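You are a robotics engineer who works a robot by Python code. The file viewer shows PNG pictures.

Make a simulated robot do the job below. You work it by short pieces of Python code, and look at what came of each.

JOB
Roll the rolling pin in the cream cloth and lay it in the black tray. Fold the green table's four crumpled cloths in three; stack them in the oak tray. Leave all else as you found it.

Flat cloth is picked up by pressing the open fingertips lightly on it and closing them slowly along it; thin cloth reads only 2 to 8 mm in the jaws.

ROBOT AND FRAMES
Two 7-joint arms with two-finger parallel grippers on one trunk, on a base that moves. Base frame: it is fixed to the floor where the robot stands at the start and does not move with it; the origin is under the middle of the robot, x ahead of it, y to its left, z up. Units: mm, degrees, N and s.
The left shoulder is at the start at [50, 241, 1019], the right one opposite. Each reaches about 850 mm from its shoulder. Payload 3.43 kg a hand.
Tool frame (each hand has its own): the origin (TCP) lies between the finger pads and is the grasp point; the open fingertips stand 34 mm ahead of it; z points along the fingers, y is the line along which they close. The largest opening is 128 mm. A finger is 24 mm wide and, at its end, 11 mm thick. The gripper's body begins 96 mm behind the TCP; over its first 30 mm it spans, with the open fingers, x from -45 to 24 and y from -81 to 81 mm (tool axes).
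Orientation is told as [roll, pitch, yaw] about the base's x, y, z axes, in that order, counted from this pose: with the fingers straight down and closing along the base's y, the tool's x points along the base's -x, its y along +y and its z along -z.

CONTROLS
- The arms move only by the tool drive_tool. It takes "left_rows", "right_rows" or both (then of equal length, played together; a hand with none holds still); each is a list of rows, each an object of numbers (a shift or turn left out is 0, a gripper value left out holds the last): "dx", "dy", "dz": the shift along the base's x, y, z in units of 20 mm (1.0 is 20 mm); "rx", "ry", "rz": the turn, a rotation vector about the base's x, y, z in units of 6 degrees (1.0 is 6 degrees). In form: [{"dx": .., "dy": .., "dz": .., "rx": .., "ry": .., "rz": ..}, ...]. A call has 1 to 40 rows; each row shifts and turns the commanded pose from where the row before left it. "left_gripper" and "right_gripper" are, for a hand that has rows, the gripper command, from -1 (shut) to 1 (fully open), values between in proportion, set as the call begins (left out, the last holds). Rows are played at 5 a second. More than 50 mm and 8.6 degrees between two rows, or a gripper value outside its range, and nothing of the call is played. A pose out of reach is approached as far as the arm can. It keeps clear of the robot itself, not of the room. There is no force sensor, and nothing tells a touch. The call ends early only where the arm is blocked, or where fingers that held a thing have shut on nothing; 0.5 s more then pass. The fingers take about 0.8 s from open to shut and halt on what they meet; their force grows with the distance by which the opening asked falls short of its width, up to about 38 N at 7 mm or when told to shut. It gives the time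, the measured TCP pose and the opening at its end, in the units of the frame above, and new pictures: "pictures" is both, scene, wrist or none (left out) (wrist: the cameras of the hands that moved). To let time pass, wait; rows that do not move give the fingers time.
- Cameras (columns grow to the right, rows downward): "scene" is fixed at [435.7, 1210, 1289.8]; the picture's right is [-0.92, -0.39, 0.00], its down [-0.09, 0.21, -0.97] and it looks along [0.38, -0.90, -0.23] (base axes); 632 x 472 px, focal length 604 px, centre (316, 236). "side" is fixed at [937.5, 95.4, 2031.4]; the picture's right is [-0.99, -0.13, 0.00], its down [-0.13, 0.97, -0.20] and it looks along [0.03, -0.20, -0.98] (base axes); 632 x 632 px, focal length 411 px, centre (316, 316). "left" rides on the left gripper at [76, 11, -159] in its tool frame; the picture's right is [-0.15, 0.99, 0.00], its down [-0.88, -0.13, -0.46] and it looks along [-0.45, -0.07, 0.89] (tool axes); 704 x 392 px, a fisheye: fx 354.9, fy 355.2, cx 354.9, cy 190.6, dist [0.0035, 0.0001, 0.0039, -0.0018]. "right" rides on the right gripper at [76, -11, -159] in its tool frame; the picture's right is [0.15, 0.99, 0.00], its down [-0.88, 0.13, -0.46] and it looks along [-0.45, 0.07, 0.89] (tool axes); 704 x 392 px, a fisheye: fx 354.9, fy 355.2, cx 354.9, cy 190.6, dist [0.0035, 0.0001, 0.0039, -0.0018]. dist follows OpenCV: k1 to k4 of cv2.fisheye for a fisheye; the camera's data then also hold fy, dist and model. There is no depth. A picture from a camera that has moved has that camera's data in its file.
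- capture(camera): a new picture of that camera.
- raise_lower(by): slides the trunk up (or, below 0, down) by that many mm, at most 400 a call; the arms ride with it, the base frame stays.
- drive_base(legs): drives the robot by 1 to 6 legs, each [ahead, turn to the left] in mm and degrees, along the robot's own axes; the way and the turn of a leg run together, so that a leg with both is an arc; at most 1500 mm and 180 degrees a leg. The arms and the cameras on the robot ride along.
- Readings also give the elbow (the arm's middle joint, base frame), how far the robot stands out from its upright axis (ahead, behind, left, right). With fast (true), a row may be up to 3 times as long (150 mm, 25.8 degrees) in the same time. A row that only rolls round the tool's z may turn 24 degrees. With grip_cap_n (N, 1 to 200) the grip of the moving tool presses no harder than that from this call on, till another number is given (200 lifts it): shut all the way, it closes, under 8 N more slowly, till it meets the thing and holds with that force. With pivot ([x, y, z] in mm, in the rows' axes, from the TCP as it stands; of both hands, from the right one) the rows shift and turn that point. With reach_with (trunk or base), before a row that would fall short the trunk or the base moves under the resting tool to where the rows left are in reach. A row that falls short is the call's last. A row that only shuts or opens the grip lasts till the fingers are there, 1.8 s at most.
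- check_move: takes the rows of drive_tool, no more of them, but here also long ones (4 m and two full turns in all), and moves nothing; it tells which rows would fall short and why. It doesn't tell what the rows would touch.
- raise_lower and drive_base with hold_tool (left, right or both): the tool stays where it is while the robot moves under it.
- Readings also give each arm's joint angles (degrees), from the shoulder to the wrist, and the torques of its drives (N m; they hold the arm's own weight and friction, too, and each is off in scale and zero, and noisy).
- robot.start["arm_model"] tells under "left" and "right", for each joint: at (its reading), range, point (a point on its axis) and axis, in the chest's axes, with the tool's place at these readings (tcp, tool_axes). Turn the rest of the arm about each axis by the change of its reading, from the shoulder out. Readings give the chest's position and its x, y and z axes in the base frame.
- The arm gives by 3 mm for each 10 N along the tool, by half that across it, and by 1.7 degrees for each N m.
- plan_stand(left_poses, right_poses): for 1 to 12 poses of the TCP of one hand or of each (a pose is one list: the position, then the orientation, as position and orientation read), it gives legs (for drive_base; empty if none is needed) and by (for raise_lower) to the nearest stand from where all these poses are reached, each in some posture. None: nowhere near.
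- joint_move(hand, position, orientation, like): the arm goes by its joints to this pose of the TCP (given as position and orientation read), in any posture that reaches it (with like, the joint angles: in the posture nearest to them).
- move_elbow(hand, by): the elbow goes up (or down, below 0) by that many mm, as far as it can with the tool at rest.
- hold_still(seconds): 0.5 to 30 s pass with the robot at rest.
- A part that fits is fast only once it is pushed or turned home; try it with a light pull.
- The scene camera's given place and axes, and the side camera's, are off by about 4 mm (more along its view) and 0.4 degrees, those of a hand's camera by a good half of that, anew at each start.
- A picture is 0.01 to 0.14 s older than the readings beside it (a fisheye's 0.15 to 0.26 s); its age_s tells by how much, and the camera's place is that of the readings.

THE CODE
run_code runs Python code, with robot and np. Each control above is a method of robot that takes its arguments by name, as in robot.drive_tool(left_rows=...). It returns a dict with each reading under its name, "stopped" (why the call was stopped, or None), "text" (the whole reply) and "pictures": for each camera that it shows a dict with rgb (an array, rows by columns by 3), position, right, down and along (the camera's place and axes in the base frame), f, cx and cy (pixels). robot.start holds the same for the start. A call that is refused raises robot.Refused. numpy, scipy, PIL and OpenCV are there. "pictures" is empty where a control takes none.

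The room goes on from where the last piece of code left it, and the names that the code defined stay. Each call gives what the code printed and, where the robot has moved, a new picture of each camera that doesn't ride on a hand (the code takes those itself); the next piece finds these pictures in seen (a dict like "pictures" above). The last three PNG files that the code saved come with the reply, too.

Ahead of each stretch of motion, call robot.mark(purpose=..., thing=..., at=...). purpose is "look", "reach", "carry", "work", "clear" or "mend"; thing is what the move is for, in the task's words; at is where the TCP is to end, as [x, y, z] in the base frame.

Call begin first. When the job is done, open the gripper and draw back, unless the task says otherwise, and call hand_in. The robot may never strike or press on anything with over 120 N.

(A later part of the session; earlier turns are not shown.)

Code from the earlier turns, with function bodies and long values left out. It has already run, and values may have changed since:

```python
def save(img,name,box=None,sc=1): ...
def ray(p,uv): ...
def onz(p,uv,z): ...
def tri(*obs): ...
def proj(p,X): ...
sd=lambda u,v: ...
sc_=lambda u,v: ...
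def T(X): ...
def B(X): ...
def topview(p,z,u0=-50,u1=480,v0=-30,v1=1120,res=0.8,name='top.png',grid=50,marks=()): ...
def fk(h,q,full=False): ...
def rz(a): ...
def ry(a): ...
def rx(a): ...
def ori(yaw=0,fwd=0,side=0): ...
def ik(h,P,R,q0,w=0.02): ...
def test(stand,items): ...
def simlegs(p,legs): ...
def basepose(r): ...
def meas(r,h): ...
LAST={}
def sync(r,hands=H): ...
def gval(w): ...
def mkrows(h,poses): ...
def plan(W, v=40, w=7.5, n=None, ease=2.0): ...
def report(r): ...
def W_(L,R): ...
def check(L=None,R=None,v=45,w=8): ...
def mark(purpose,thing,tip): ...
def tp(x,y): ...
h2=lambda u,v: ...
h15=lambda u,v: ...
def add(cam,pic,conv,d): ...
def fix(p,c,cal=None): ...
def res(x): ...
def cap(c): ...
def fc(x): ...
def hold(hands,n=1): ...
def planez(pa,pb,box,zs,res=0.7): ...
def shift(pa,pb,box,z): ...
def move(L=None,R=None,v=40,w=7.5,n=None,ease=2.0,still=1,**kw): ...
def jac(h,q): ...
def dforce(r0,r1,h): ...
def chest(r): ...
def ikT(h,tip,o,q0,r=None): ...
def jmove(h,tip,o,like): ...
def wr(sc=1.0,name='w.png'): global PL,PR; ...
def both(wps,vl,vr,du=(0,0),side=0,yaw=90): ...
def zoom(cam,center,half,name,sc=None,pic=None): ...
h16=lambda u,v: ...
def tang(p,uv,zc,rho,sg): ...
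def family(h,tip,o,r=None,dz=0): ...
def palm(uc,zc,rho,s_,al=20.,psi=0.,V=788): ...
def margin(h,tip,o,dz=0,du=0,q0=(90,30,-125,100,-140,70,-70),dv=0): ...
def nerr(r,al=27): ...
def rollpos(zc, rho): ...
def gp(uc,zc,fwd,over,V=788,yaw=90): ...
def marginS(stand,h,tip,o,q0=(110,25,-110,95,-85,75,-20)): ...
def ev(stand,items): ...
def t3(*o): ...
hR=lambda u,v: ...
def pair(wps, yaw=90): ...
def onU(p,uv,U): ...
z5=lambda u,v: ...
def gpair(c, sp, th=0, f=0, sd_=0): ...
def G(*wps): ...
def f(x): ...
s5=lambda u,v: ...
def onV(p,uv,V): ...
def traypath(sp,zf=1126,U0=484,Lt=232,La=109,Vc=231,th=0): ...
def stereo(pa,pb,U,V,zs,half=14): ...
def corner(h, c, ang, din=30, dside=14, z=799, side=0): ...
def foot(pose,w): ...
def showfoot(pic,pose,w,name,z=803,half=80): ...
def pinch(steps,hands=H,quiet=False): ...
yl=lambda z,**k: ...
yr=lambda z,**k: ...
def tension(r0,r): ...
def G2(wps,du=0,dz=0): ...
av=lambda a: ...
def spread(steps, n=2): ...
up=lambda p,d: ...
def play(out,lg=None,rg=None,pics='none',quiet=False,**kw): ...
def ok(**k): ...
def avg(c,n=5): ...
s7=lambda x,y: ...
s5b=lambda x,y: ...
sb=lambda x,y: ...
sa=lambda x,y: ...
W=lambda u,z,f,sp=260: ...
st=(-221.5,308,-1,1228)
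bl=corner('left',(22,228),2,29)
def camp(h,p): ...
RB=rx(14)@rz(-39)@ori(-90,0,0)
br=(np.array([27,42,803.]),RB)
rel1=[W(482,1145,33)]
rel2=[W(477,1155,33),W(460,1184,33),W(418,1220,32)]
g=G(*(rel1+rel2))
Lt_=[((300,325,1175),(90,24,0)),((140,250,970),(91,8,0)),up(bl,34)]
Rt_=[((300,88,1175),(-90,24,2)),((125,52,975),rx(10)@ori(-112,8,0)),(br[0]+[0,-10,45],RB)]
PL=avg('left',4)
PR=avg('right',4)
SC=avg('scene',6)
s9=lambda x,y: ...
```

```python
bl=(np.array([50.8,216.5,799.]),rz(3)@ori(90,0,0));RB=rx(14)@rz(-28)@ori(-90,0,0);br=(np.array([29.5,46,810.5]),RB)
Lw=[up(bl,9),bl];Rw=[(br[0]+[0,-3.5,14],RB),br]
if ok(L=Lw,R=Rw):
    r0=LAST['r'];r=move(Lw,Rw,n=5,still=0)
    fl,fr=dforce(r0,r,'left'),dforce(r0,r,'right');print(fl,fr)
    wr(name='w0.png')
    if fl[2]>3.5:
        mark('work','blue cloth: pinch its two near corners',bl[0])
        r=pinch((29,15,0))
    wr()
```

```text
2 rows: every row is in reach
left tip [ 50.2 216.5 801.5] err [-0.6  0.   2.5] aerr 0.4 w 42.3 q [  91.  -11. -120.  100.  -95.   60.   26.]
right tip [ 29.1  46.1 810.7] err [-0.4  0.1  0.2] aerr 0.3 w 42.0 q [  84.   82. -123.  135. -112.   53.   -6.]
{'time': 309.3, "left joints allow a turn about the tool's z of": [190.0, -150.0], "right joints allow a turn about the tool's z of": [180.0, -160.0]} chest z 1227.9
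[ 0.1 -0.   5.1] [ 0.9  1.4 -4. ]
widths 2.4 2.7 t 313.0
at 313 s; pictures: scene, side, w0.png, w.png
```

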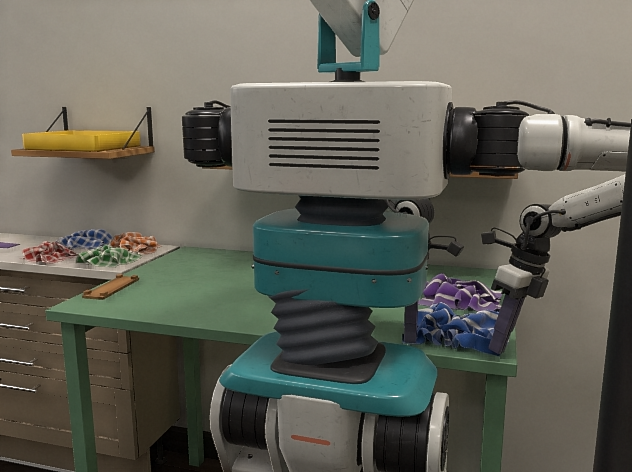

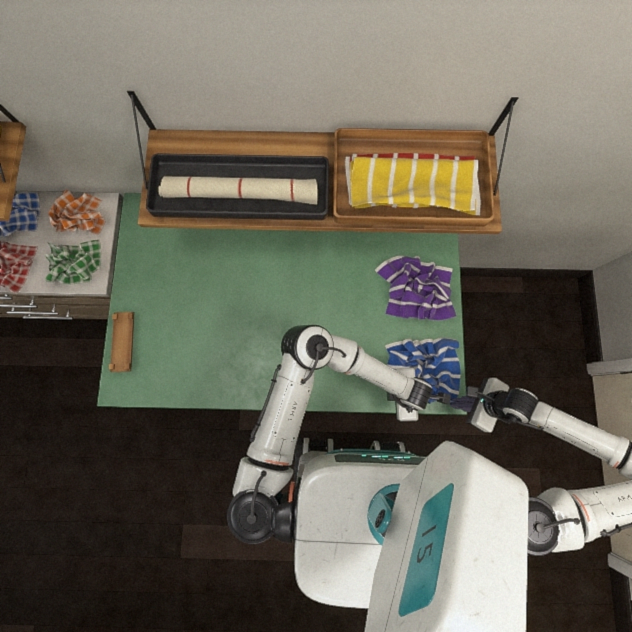

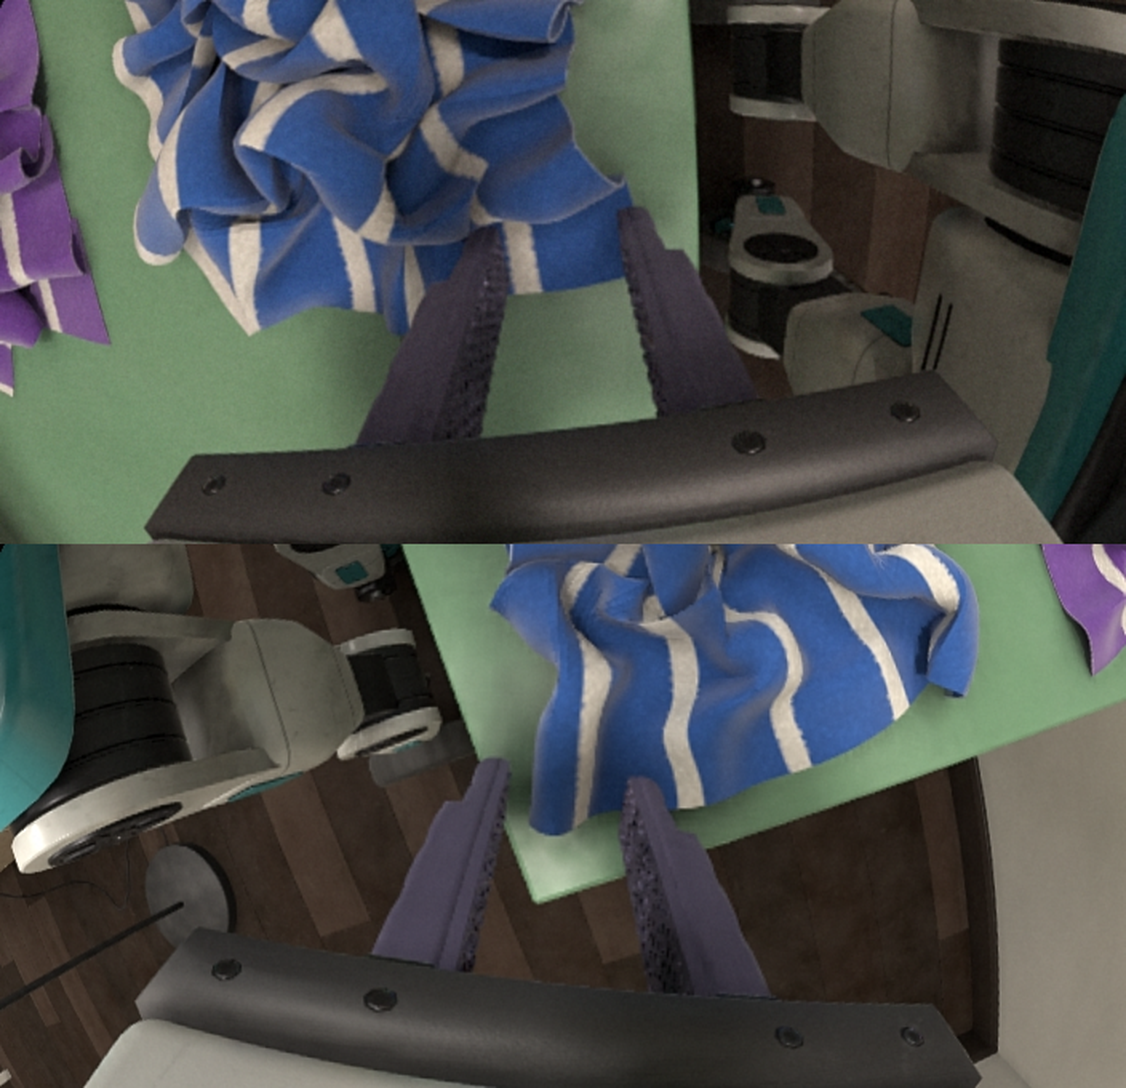

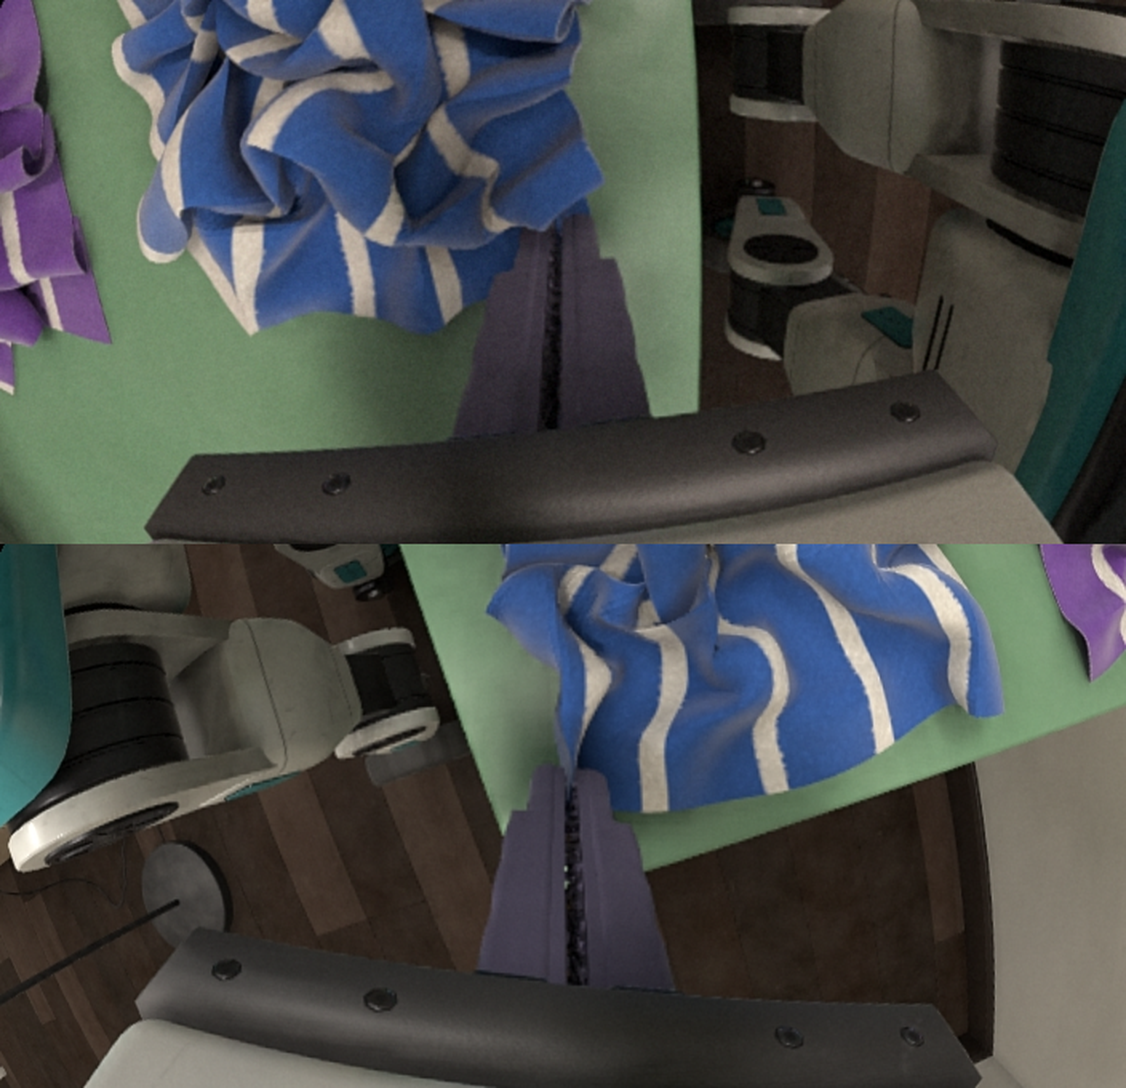

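```python
g=G(((175,315,1085),325,0,8),((290,435,1092),348,0,16),((325,456,1080),354,0,19))
Lw=[((60,232,860),(92,0,0)),((102,335,985),(90,3,0))]+g['L']
Rw=[((46,50,868),rx(11)@rz(-20)@ori(-90,0,0)),((100,82,985),(-96,3,5))]+g['R']
if ok(L=Lw,R=Rw):
    mark('work','blue cloth: lift it and let it hang open',Lw[-1][0])
    r=move(Lw,Rw,v=[26,36,40,40,26])
    r=robot.hold_still(seconds=0.6);LAST['r']=r
    wr();PS=avg('side',3);save(PS['rgb'],'b.png',(220,200,480,420),4.5)
```

```text
15 rows: every row is in reach
left tip [ 324.5  633.4 1080.2] err [-0.5  0.4  0.2] aerr 0.4 w 2.4 q [ 117.   61. -106.   99.  -88.   81.  -51.]
right tip [ 325.   279.4 1079.7] err [-0.   0.4 -0.3] aerr 0.3 w 2.7 q [112.  14. -99.  85. -86.  81. -20.]
{'time': 317.4, "left joints allow a turn about the tool's z of": [120.0, -220.0], "right joints allow a turn about the tool's z of": [190.0, -150.0]} chest z 1228.1
at 319 s; pictures: scene, side, w.png, b.png
```

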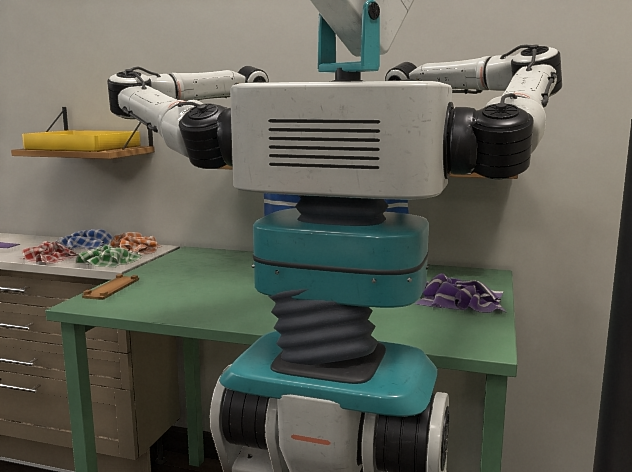

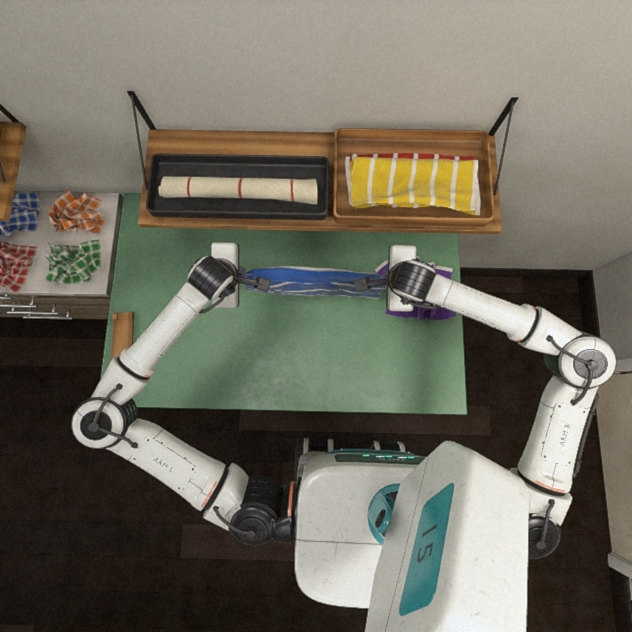

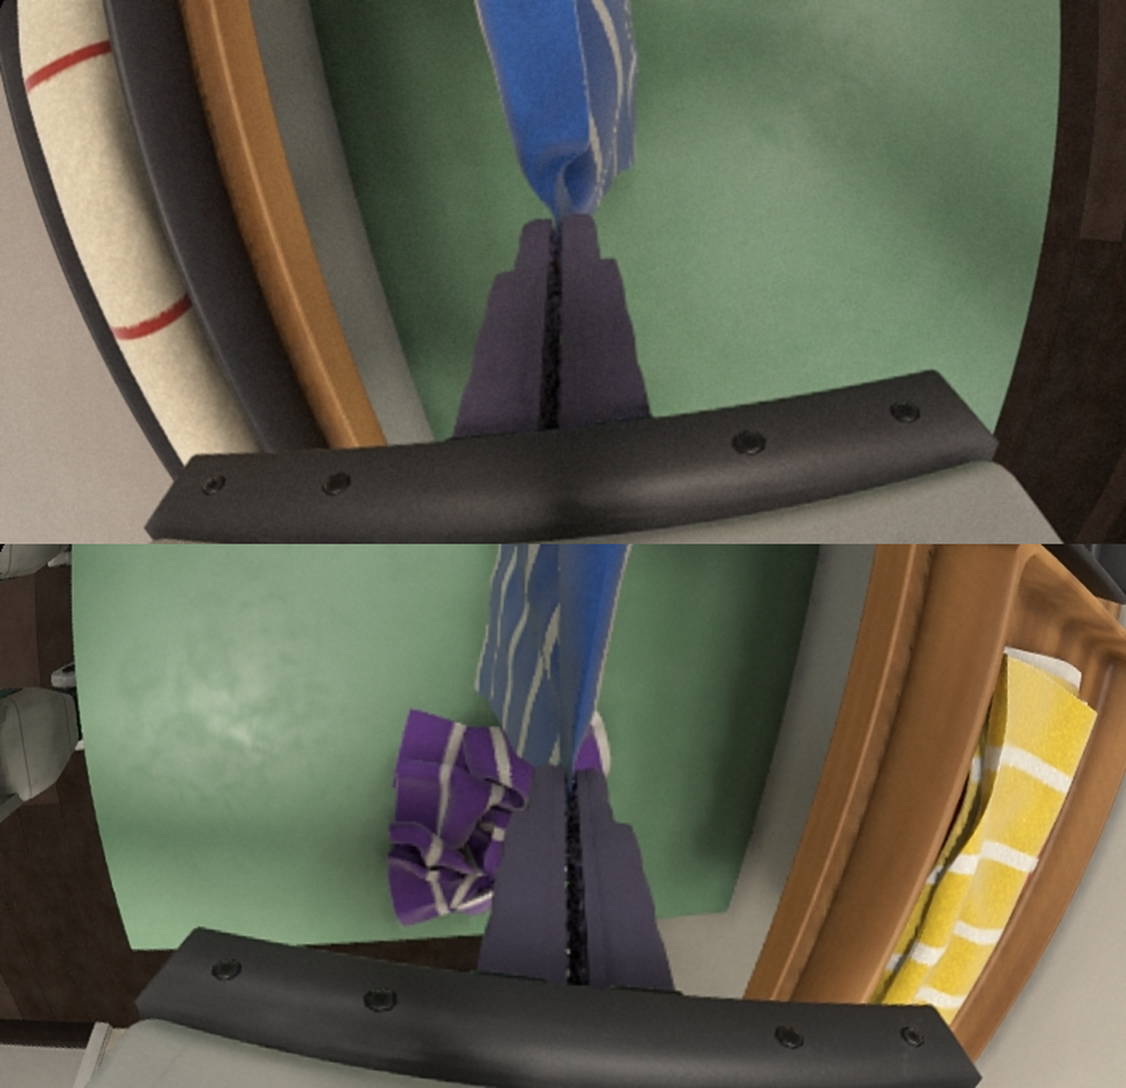

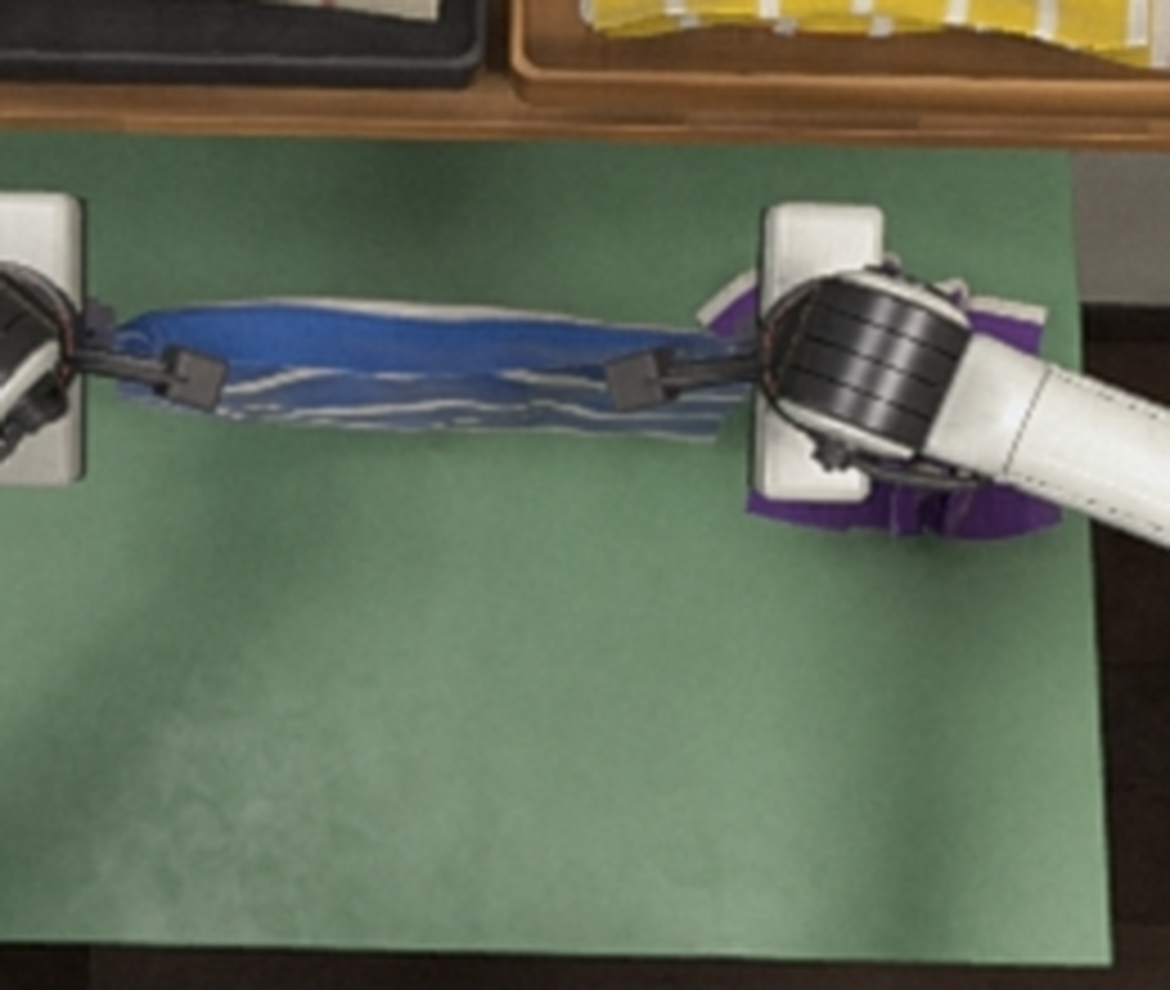

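```python
r0=LAST['r']
g=G(((368,456,1072),367,0,27))
if ok(**g):
    r=move(**g,n=5);print(tension(r0,r))
    PL=avg('left',4);PR=avg('right',4);save(np.hstack([PL['rgb'][0:200,260:440],PR['rgb'][0:200,260:440]]),'a.png',None,3.5)
    PS=avg('side',3);save(PS['rgb'],'b.png',(220,200,480,420),4.5)
```

```text
1 rows: every row is in reach
left tip [ 367.1  638.9 1072.6] err [-0.9 -0.6  0.6] aerr 0.5 w 2.4 q [ 114.   61. -106.   98.  -95.   72.  -51.]
right tip [ 368.2  273.3 1072.3] err [0.2 0.8 0.3] aerr 0.2 w 2.7 q [ 110.   14. -102.   85.  -95.   75.  -19.]
{'time': 321.4, "left joints allow a turn about the tool's z of": [120.0, -220.0], "right joints allow a turn about the tool's z of": [190.0, -150.0]} chest z 1228.1
(2.0, 1.3)
at 323 s; pictures: scene, side, a.png, b.png
```

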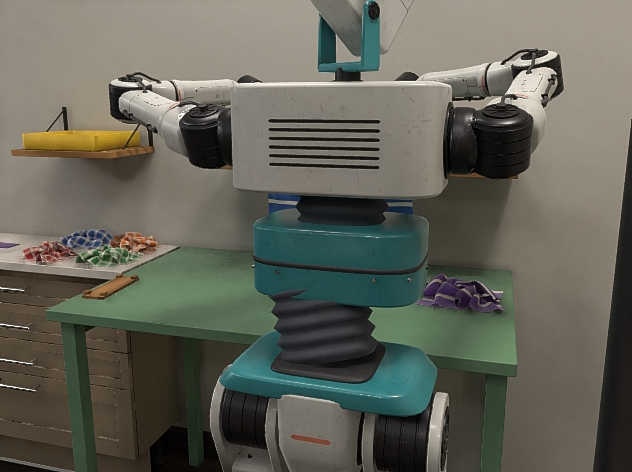

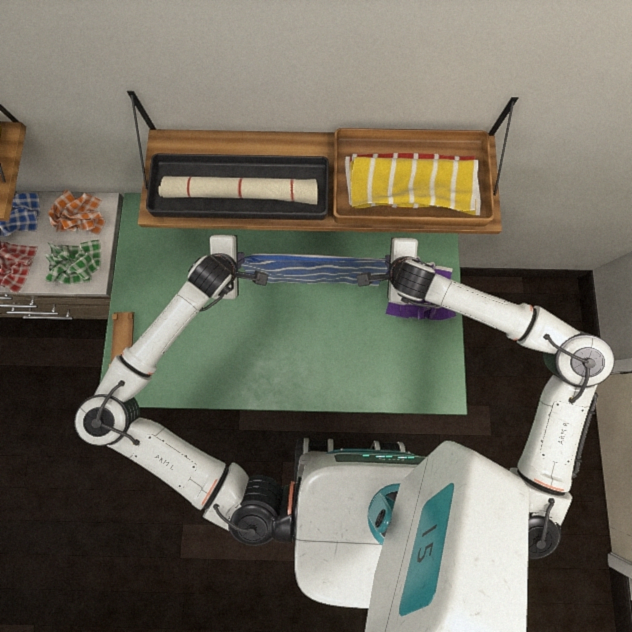

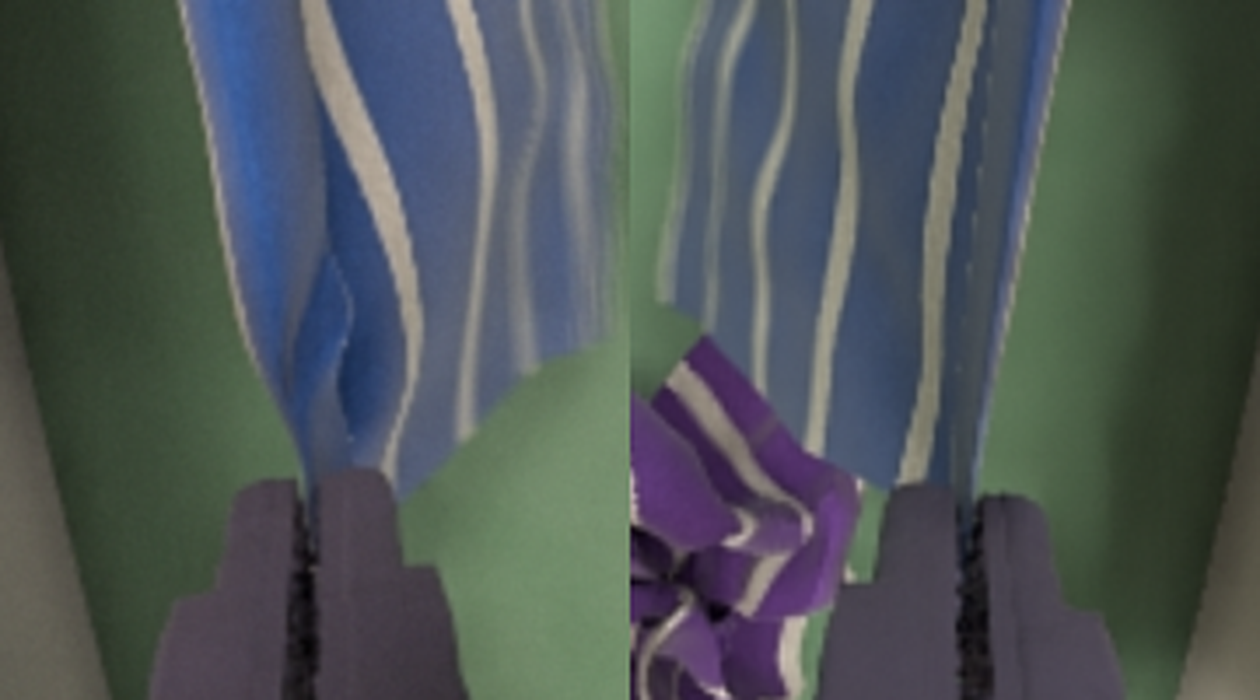

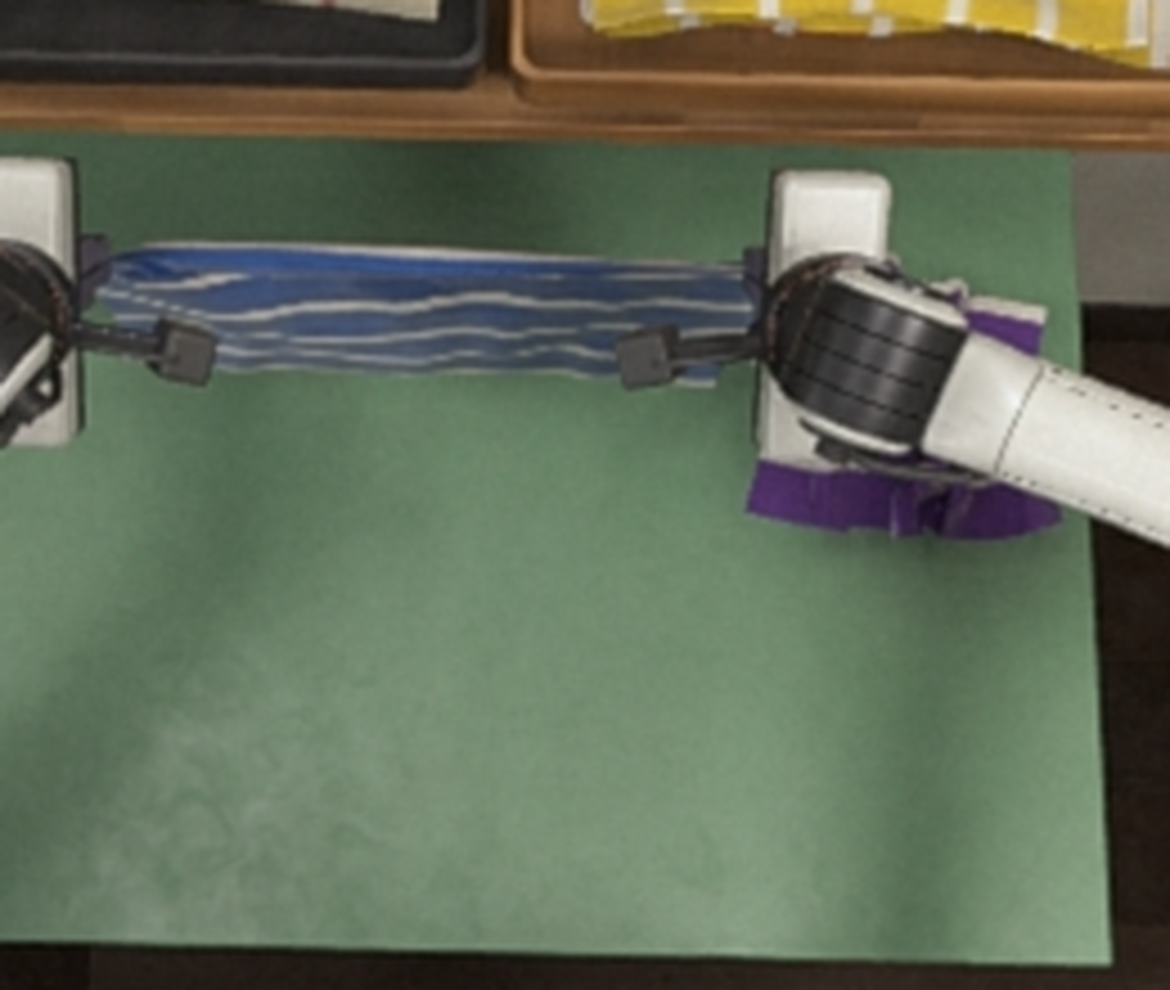

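```python
Vc=456;sp=365
g=G(((348,Vc,1025),sp,0,26),((288,Vc,960),sp,0,20),((218,Vc,900),sp,0,12),((120,Vc,843),sp,0,-2),((63,Vc,829),sp,0,-12))
if ok(**g):
    mark('work','blue cloth: lay it flat on the table',g['L'][-1][0])
    r=move(**g,v=[20,26,28,28,20])
    wr();PS=avg('side',3);topview(PS,801,-20,400,200,720,0.5,'top.png')
```

```text
9 rows: every row is in reach
left tip [ 62.1 638.4 829.2] err [-0.9 -0.1  0.2] aerr 0.3 w 2.4 q [  95.   75. -124.  123.  -96.   73.  -42.]
right tip [ 62.7 274.  828.6] err [-0.3  0.5 -0.4] aerr 0.5 w 2.7 q [  86.   16. -112.  110.  -89.   69.    1.]
{'time': 327.4, "left joints allow a turn about the tool's z of": [130.0, -210.0], "right joints allow a turn about the tool's z of": [170.0, -170.0]} chest z 1227.1
at 327 s; pictures: scene, side, w.png, top.png
```

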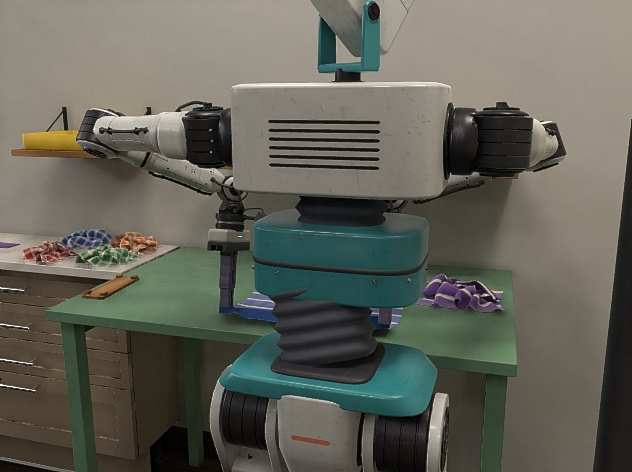

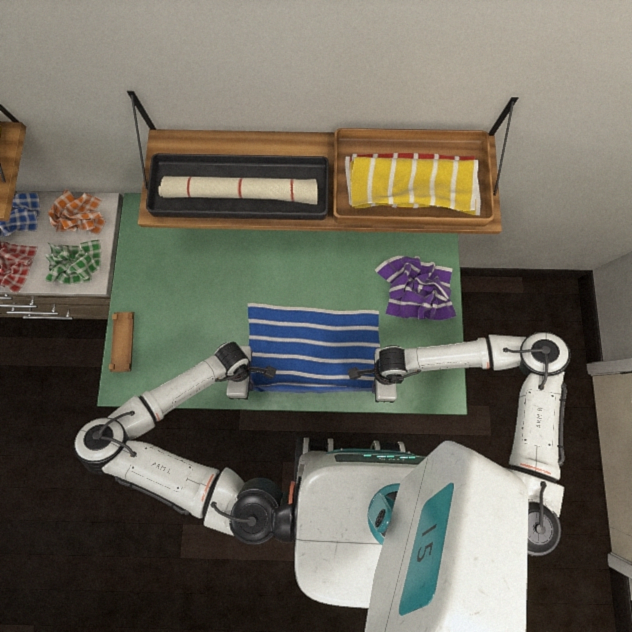

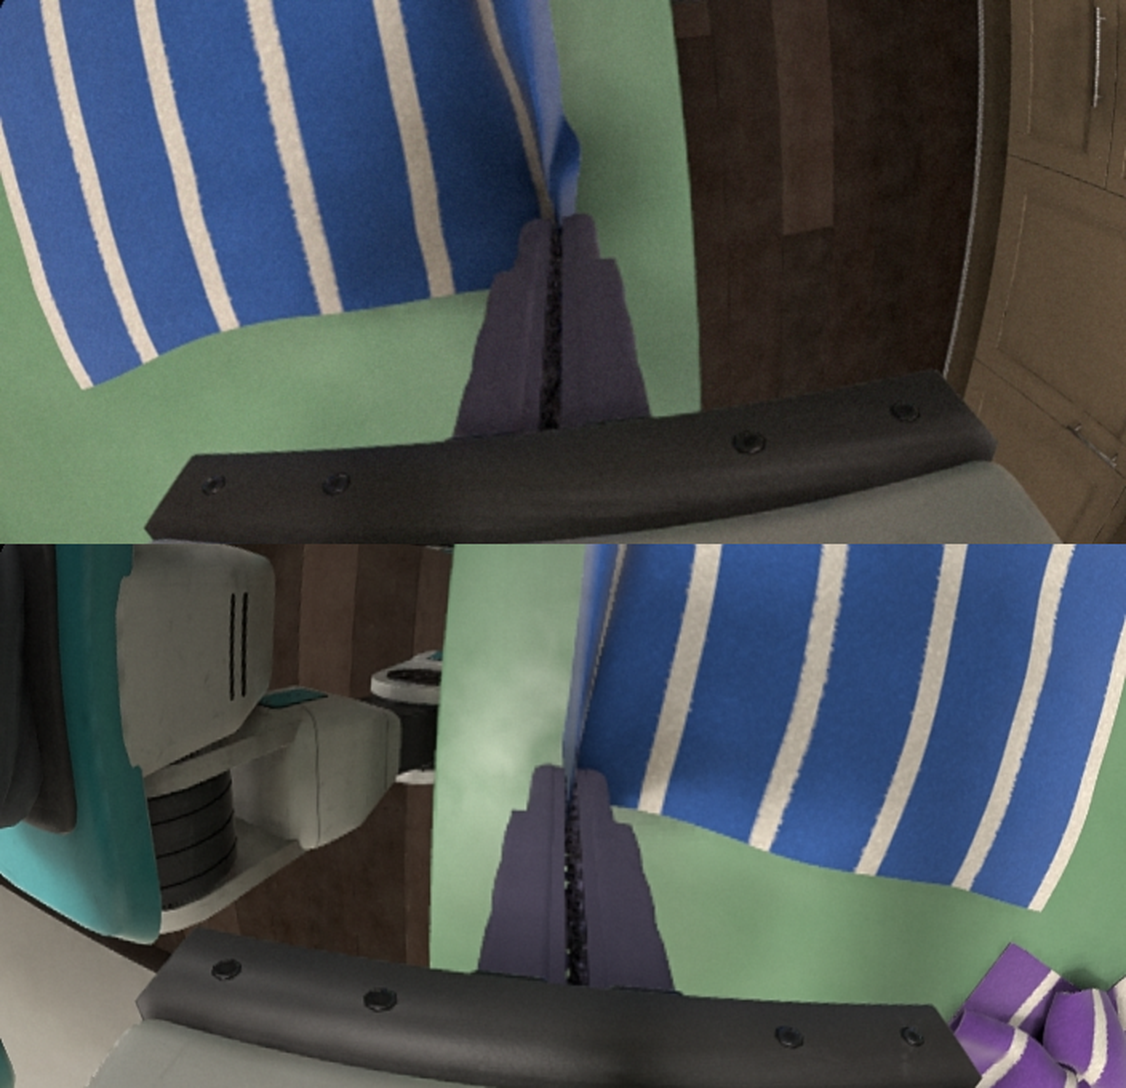

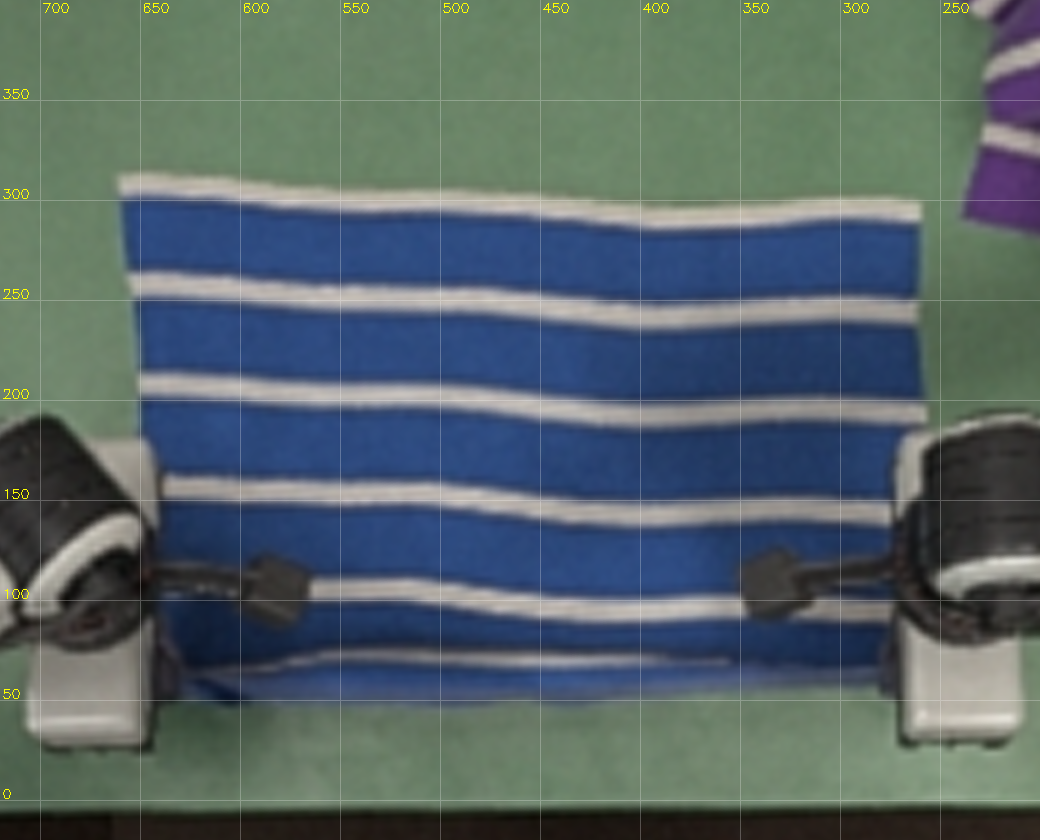

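```python
SC=avg('scene',6);save(SC['rgb'],'a.png',(205,270,415,345),6)
r0=LAST['r']
g=G(((65,Vc,816),sp,0,-18),((70,Vc,805),sp,0,-9),((72,Vc,800.3),sp,0,0))
r=move(**g,n=5,still=0);print(dforce(r0,r,'left'),dforce(r0,r,'right'))
wr()
```

```text
left tip [ 70.1 638.2 801.8] err [-1.9 -0.3  1.5] aerr 0.5 w 2.4 q [  89.   80. -126.  129. -115.   63.  -34.]
right tip [ 69.2 275.9 807.7] err [-2.8  2.4  7.4] aerr 0.7 w 2.7 q [  87.   13. -117.  116. -106.   66.   16.]
{'time': 329.1, "left joints allow a turn about the tool's z of": [140.0, -200.0], "right joints allow a turn about the tool's z of": [190.0, -190.0]} chest z 1228.2
[-0.5  1.2  4.7] [-4.3 -1.9 21.6]
at 329 s; pictures: scene, side, a.png, w.png
```

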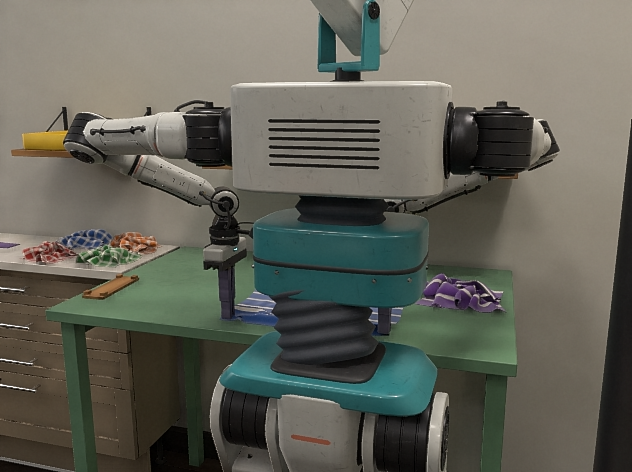

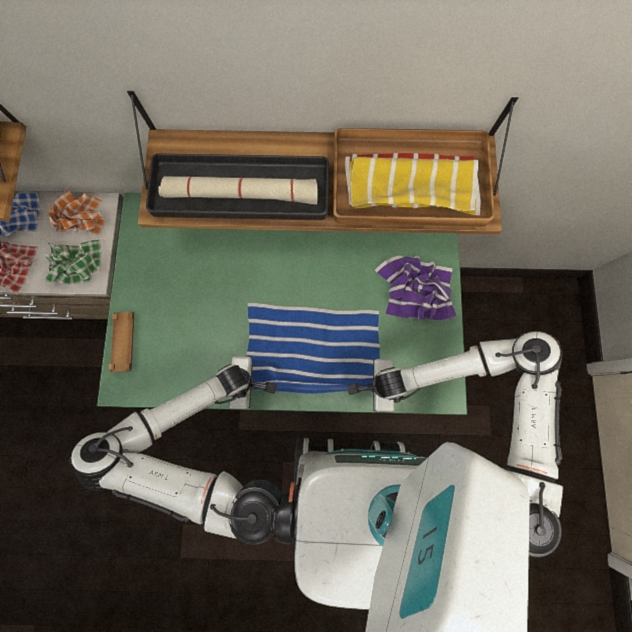

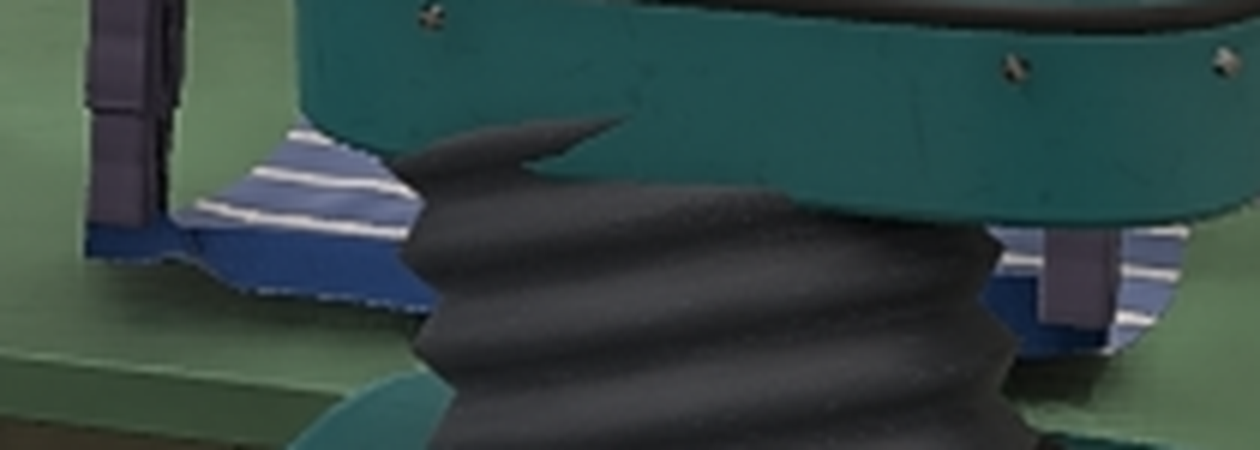

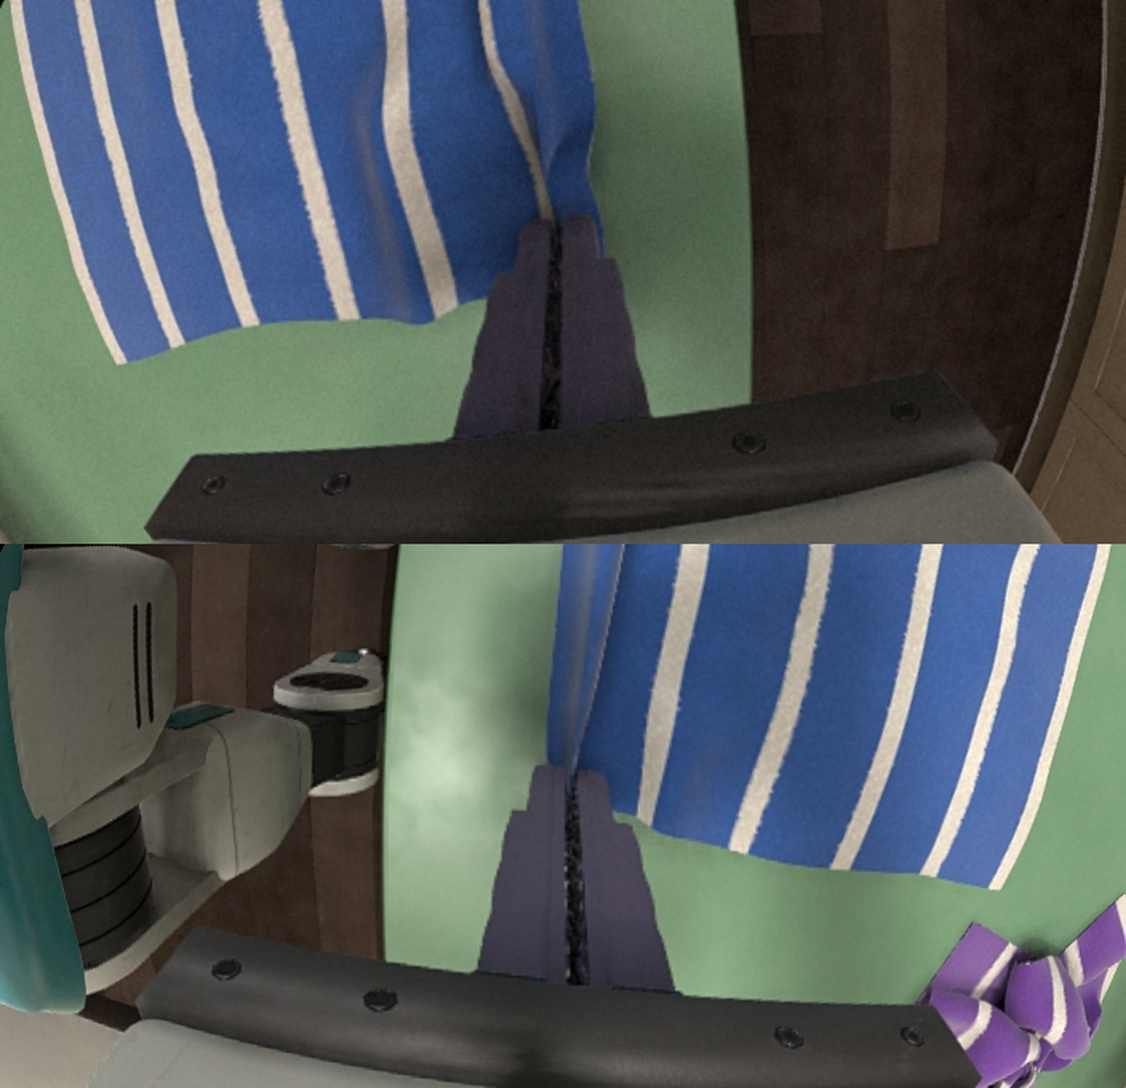

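```python
r=spread([((64,639,800.3),15,(72,274.5,802.5),13),((56,639.5,800.3),28,(76,274,800.4),28)])
wr()
```

```text
left tip [ 55.  639.8 801.7] err [-1.   0.3  1.4] aerr 0.4 w 28.2 q [  84.   83. -121.  132. -118.   64.  -34.]
right tip [ 74.5 275.1 802.1] err [-1.5  1.1  1.7] aerr 0.4 w 27.9 q [  86.   13. -118.  115. -106.   66.   15.]
{'time': 330.9, "left joints allow a turn about the tool's z of": [140.0, -200.0], "right joints allow a turn about the tool's z of": [190.0, -190.0]} chest z 1228.2
at 331 s; pictures: scene, side, w.png
```

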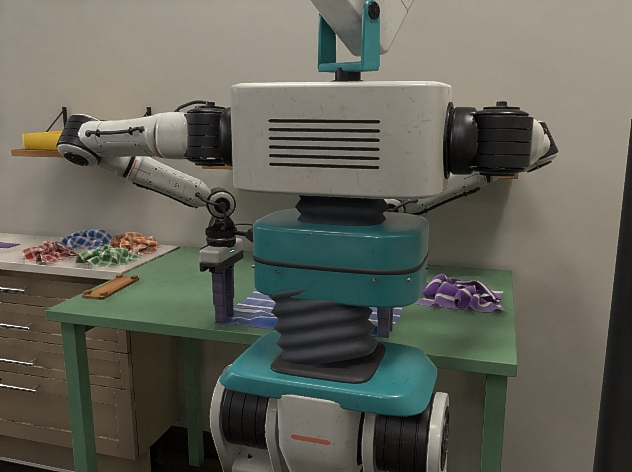

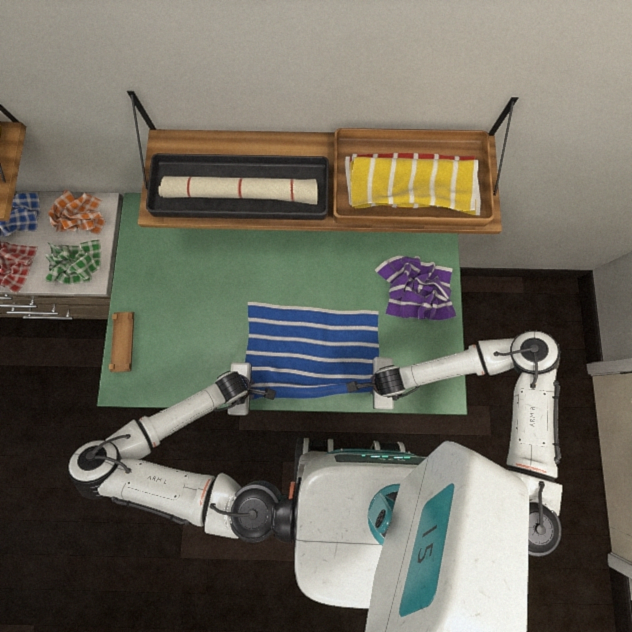

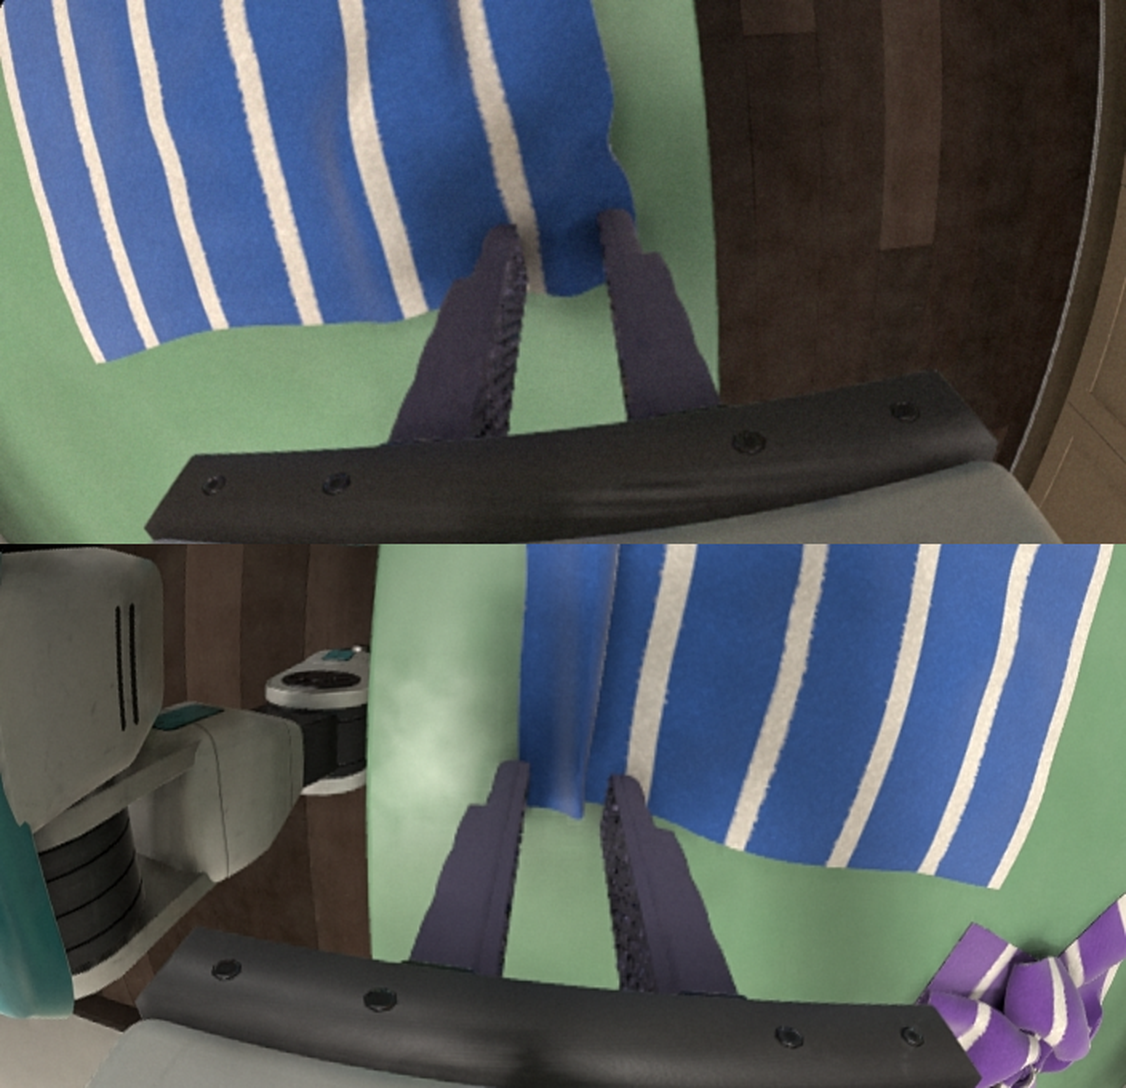

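```python
r=spread([((52,640,800.3),35,(69,273.5,800.0),42),((49,640.5,800.3),41,(62,273,800.0),56)])
wr()
```

```text
left tip [ 48.6 640.7 801.8] err [-0.4  0.2  1.5] aerr 0.4 w 40.8 q [  84.   84. -122.  133. -118.   64.  -34.]
right tip [ 62.2 274.2 801.7] err [0.2 1.2 1.7] aerr 0.6 w 55.8 q [  86.   13. -118.  117. -108.   66.   18.]
{'time': 332.7, "left joints allow a turn about the tool's z of": [140.0, -200.0], "right joints allow a turn about the tool's z of": [190.0, -200.0]} chest z 1228.2
at 333 s; pictures: scene, side, w.png
```

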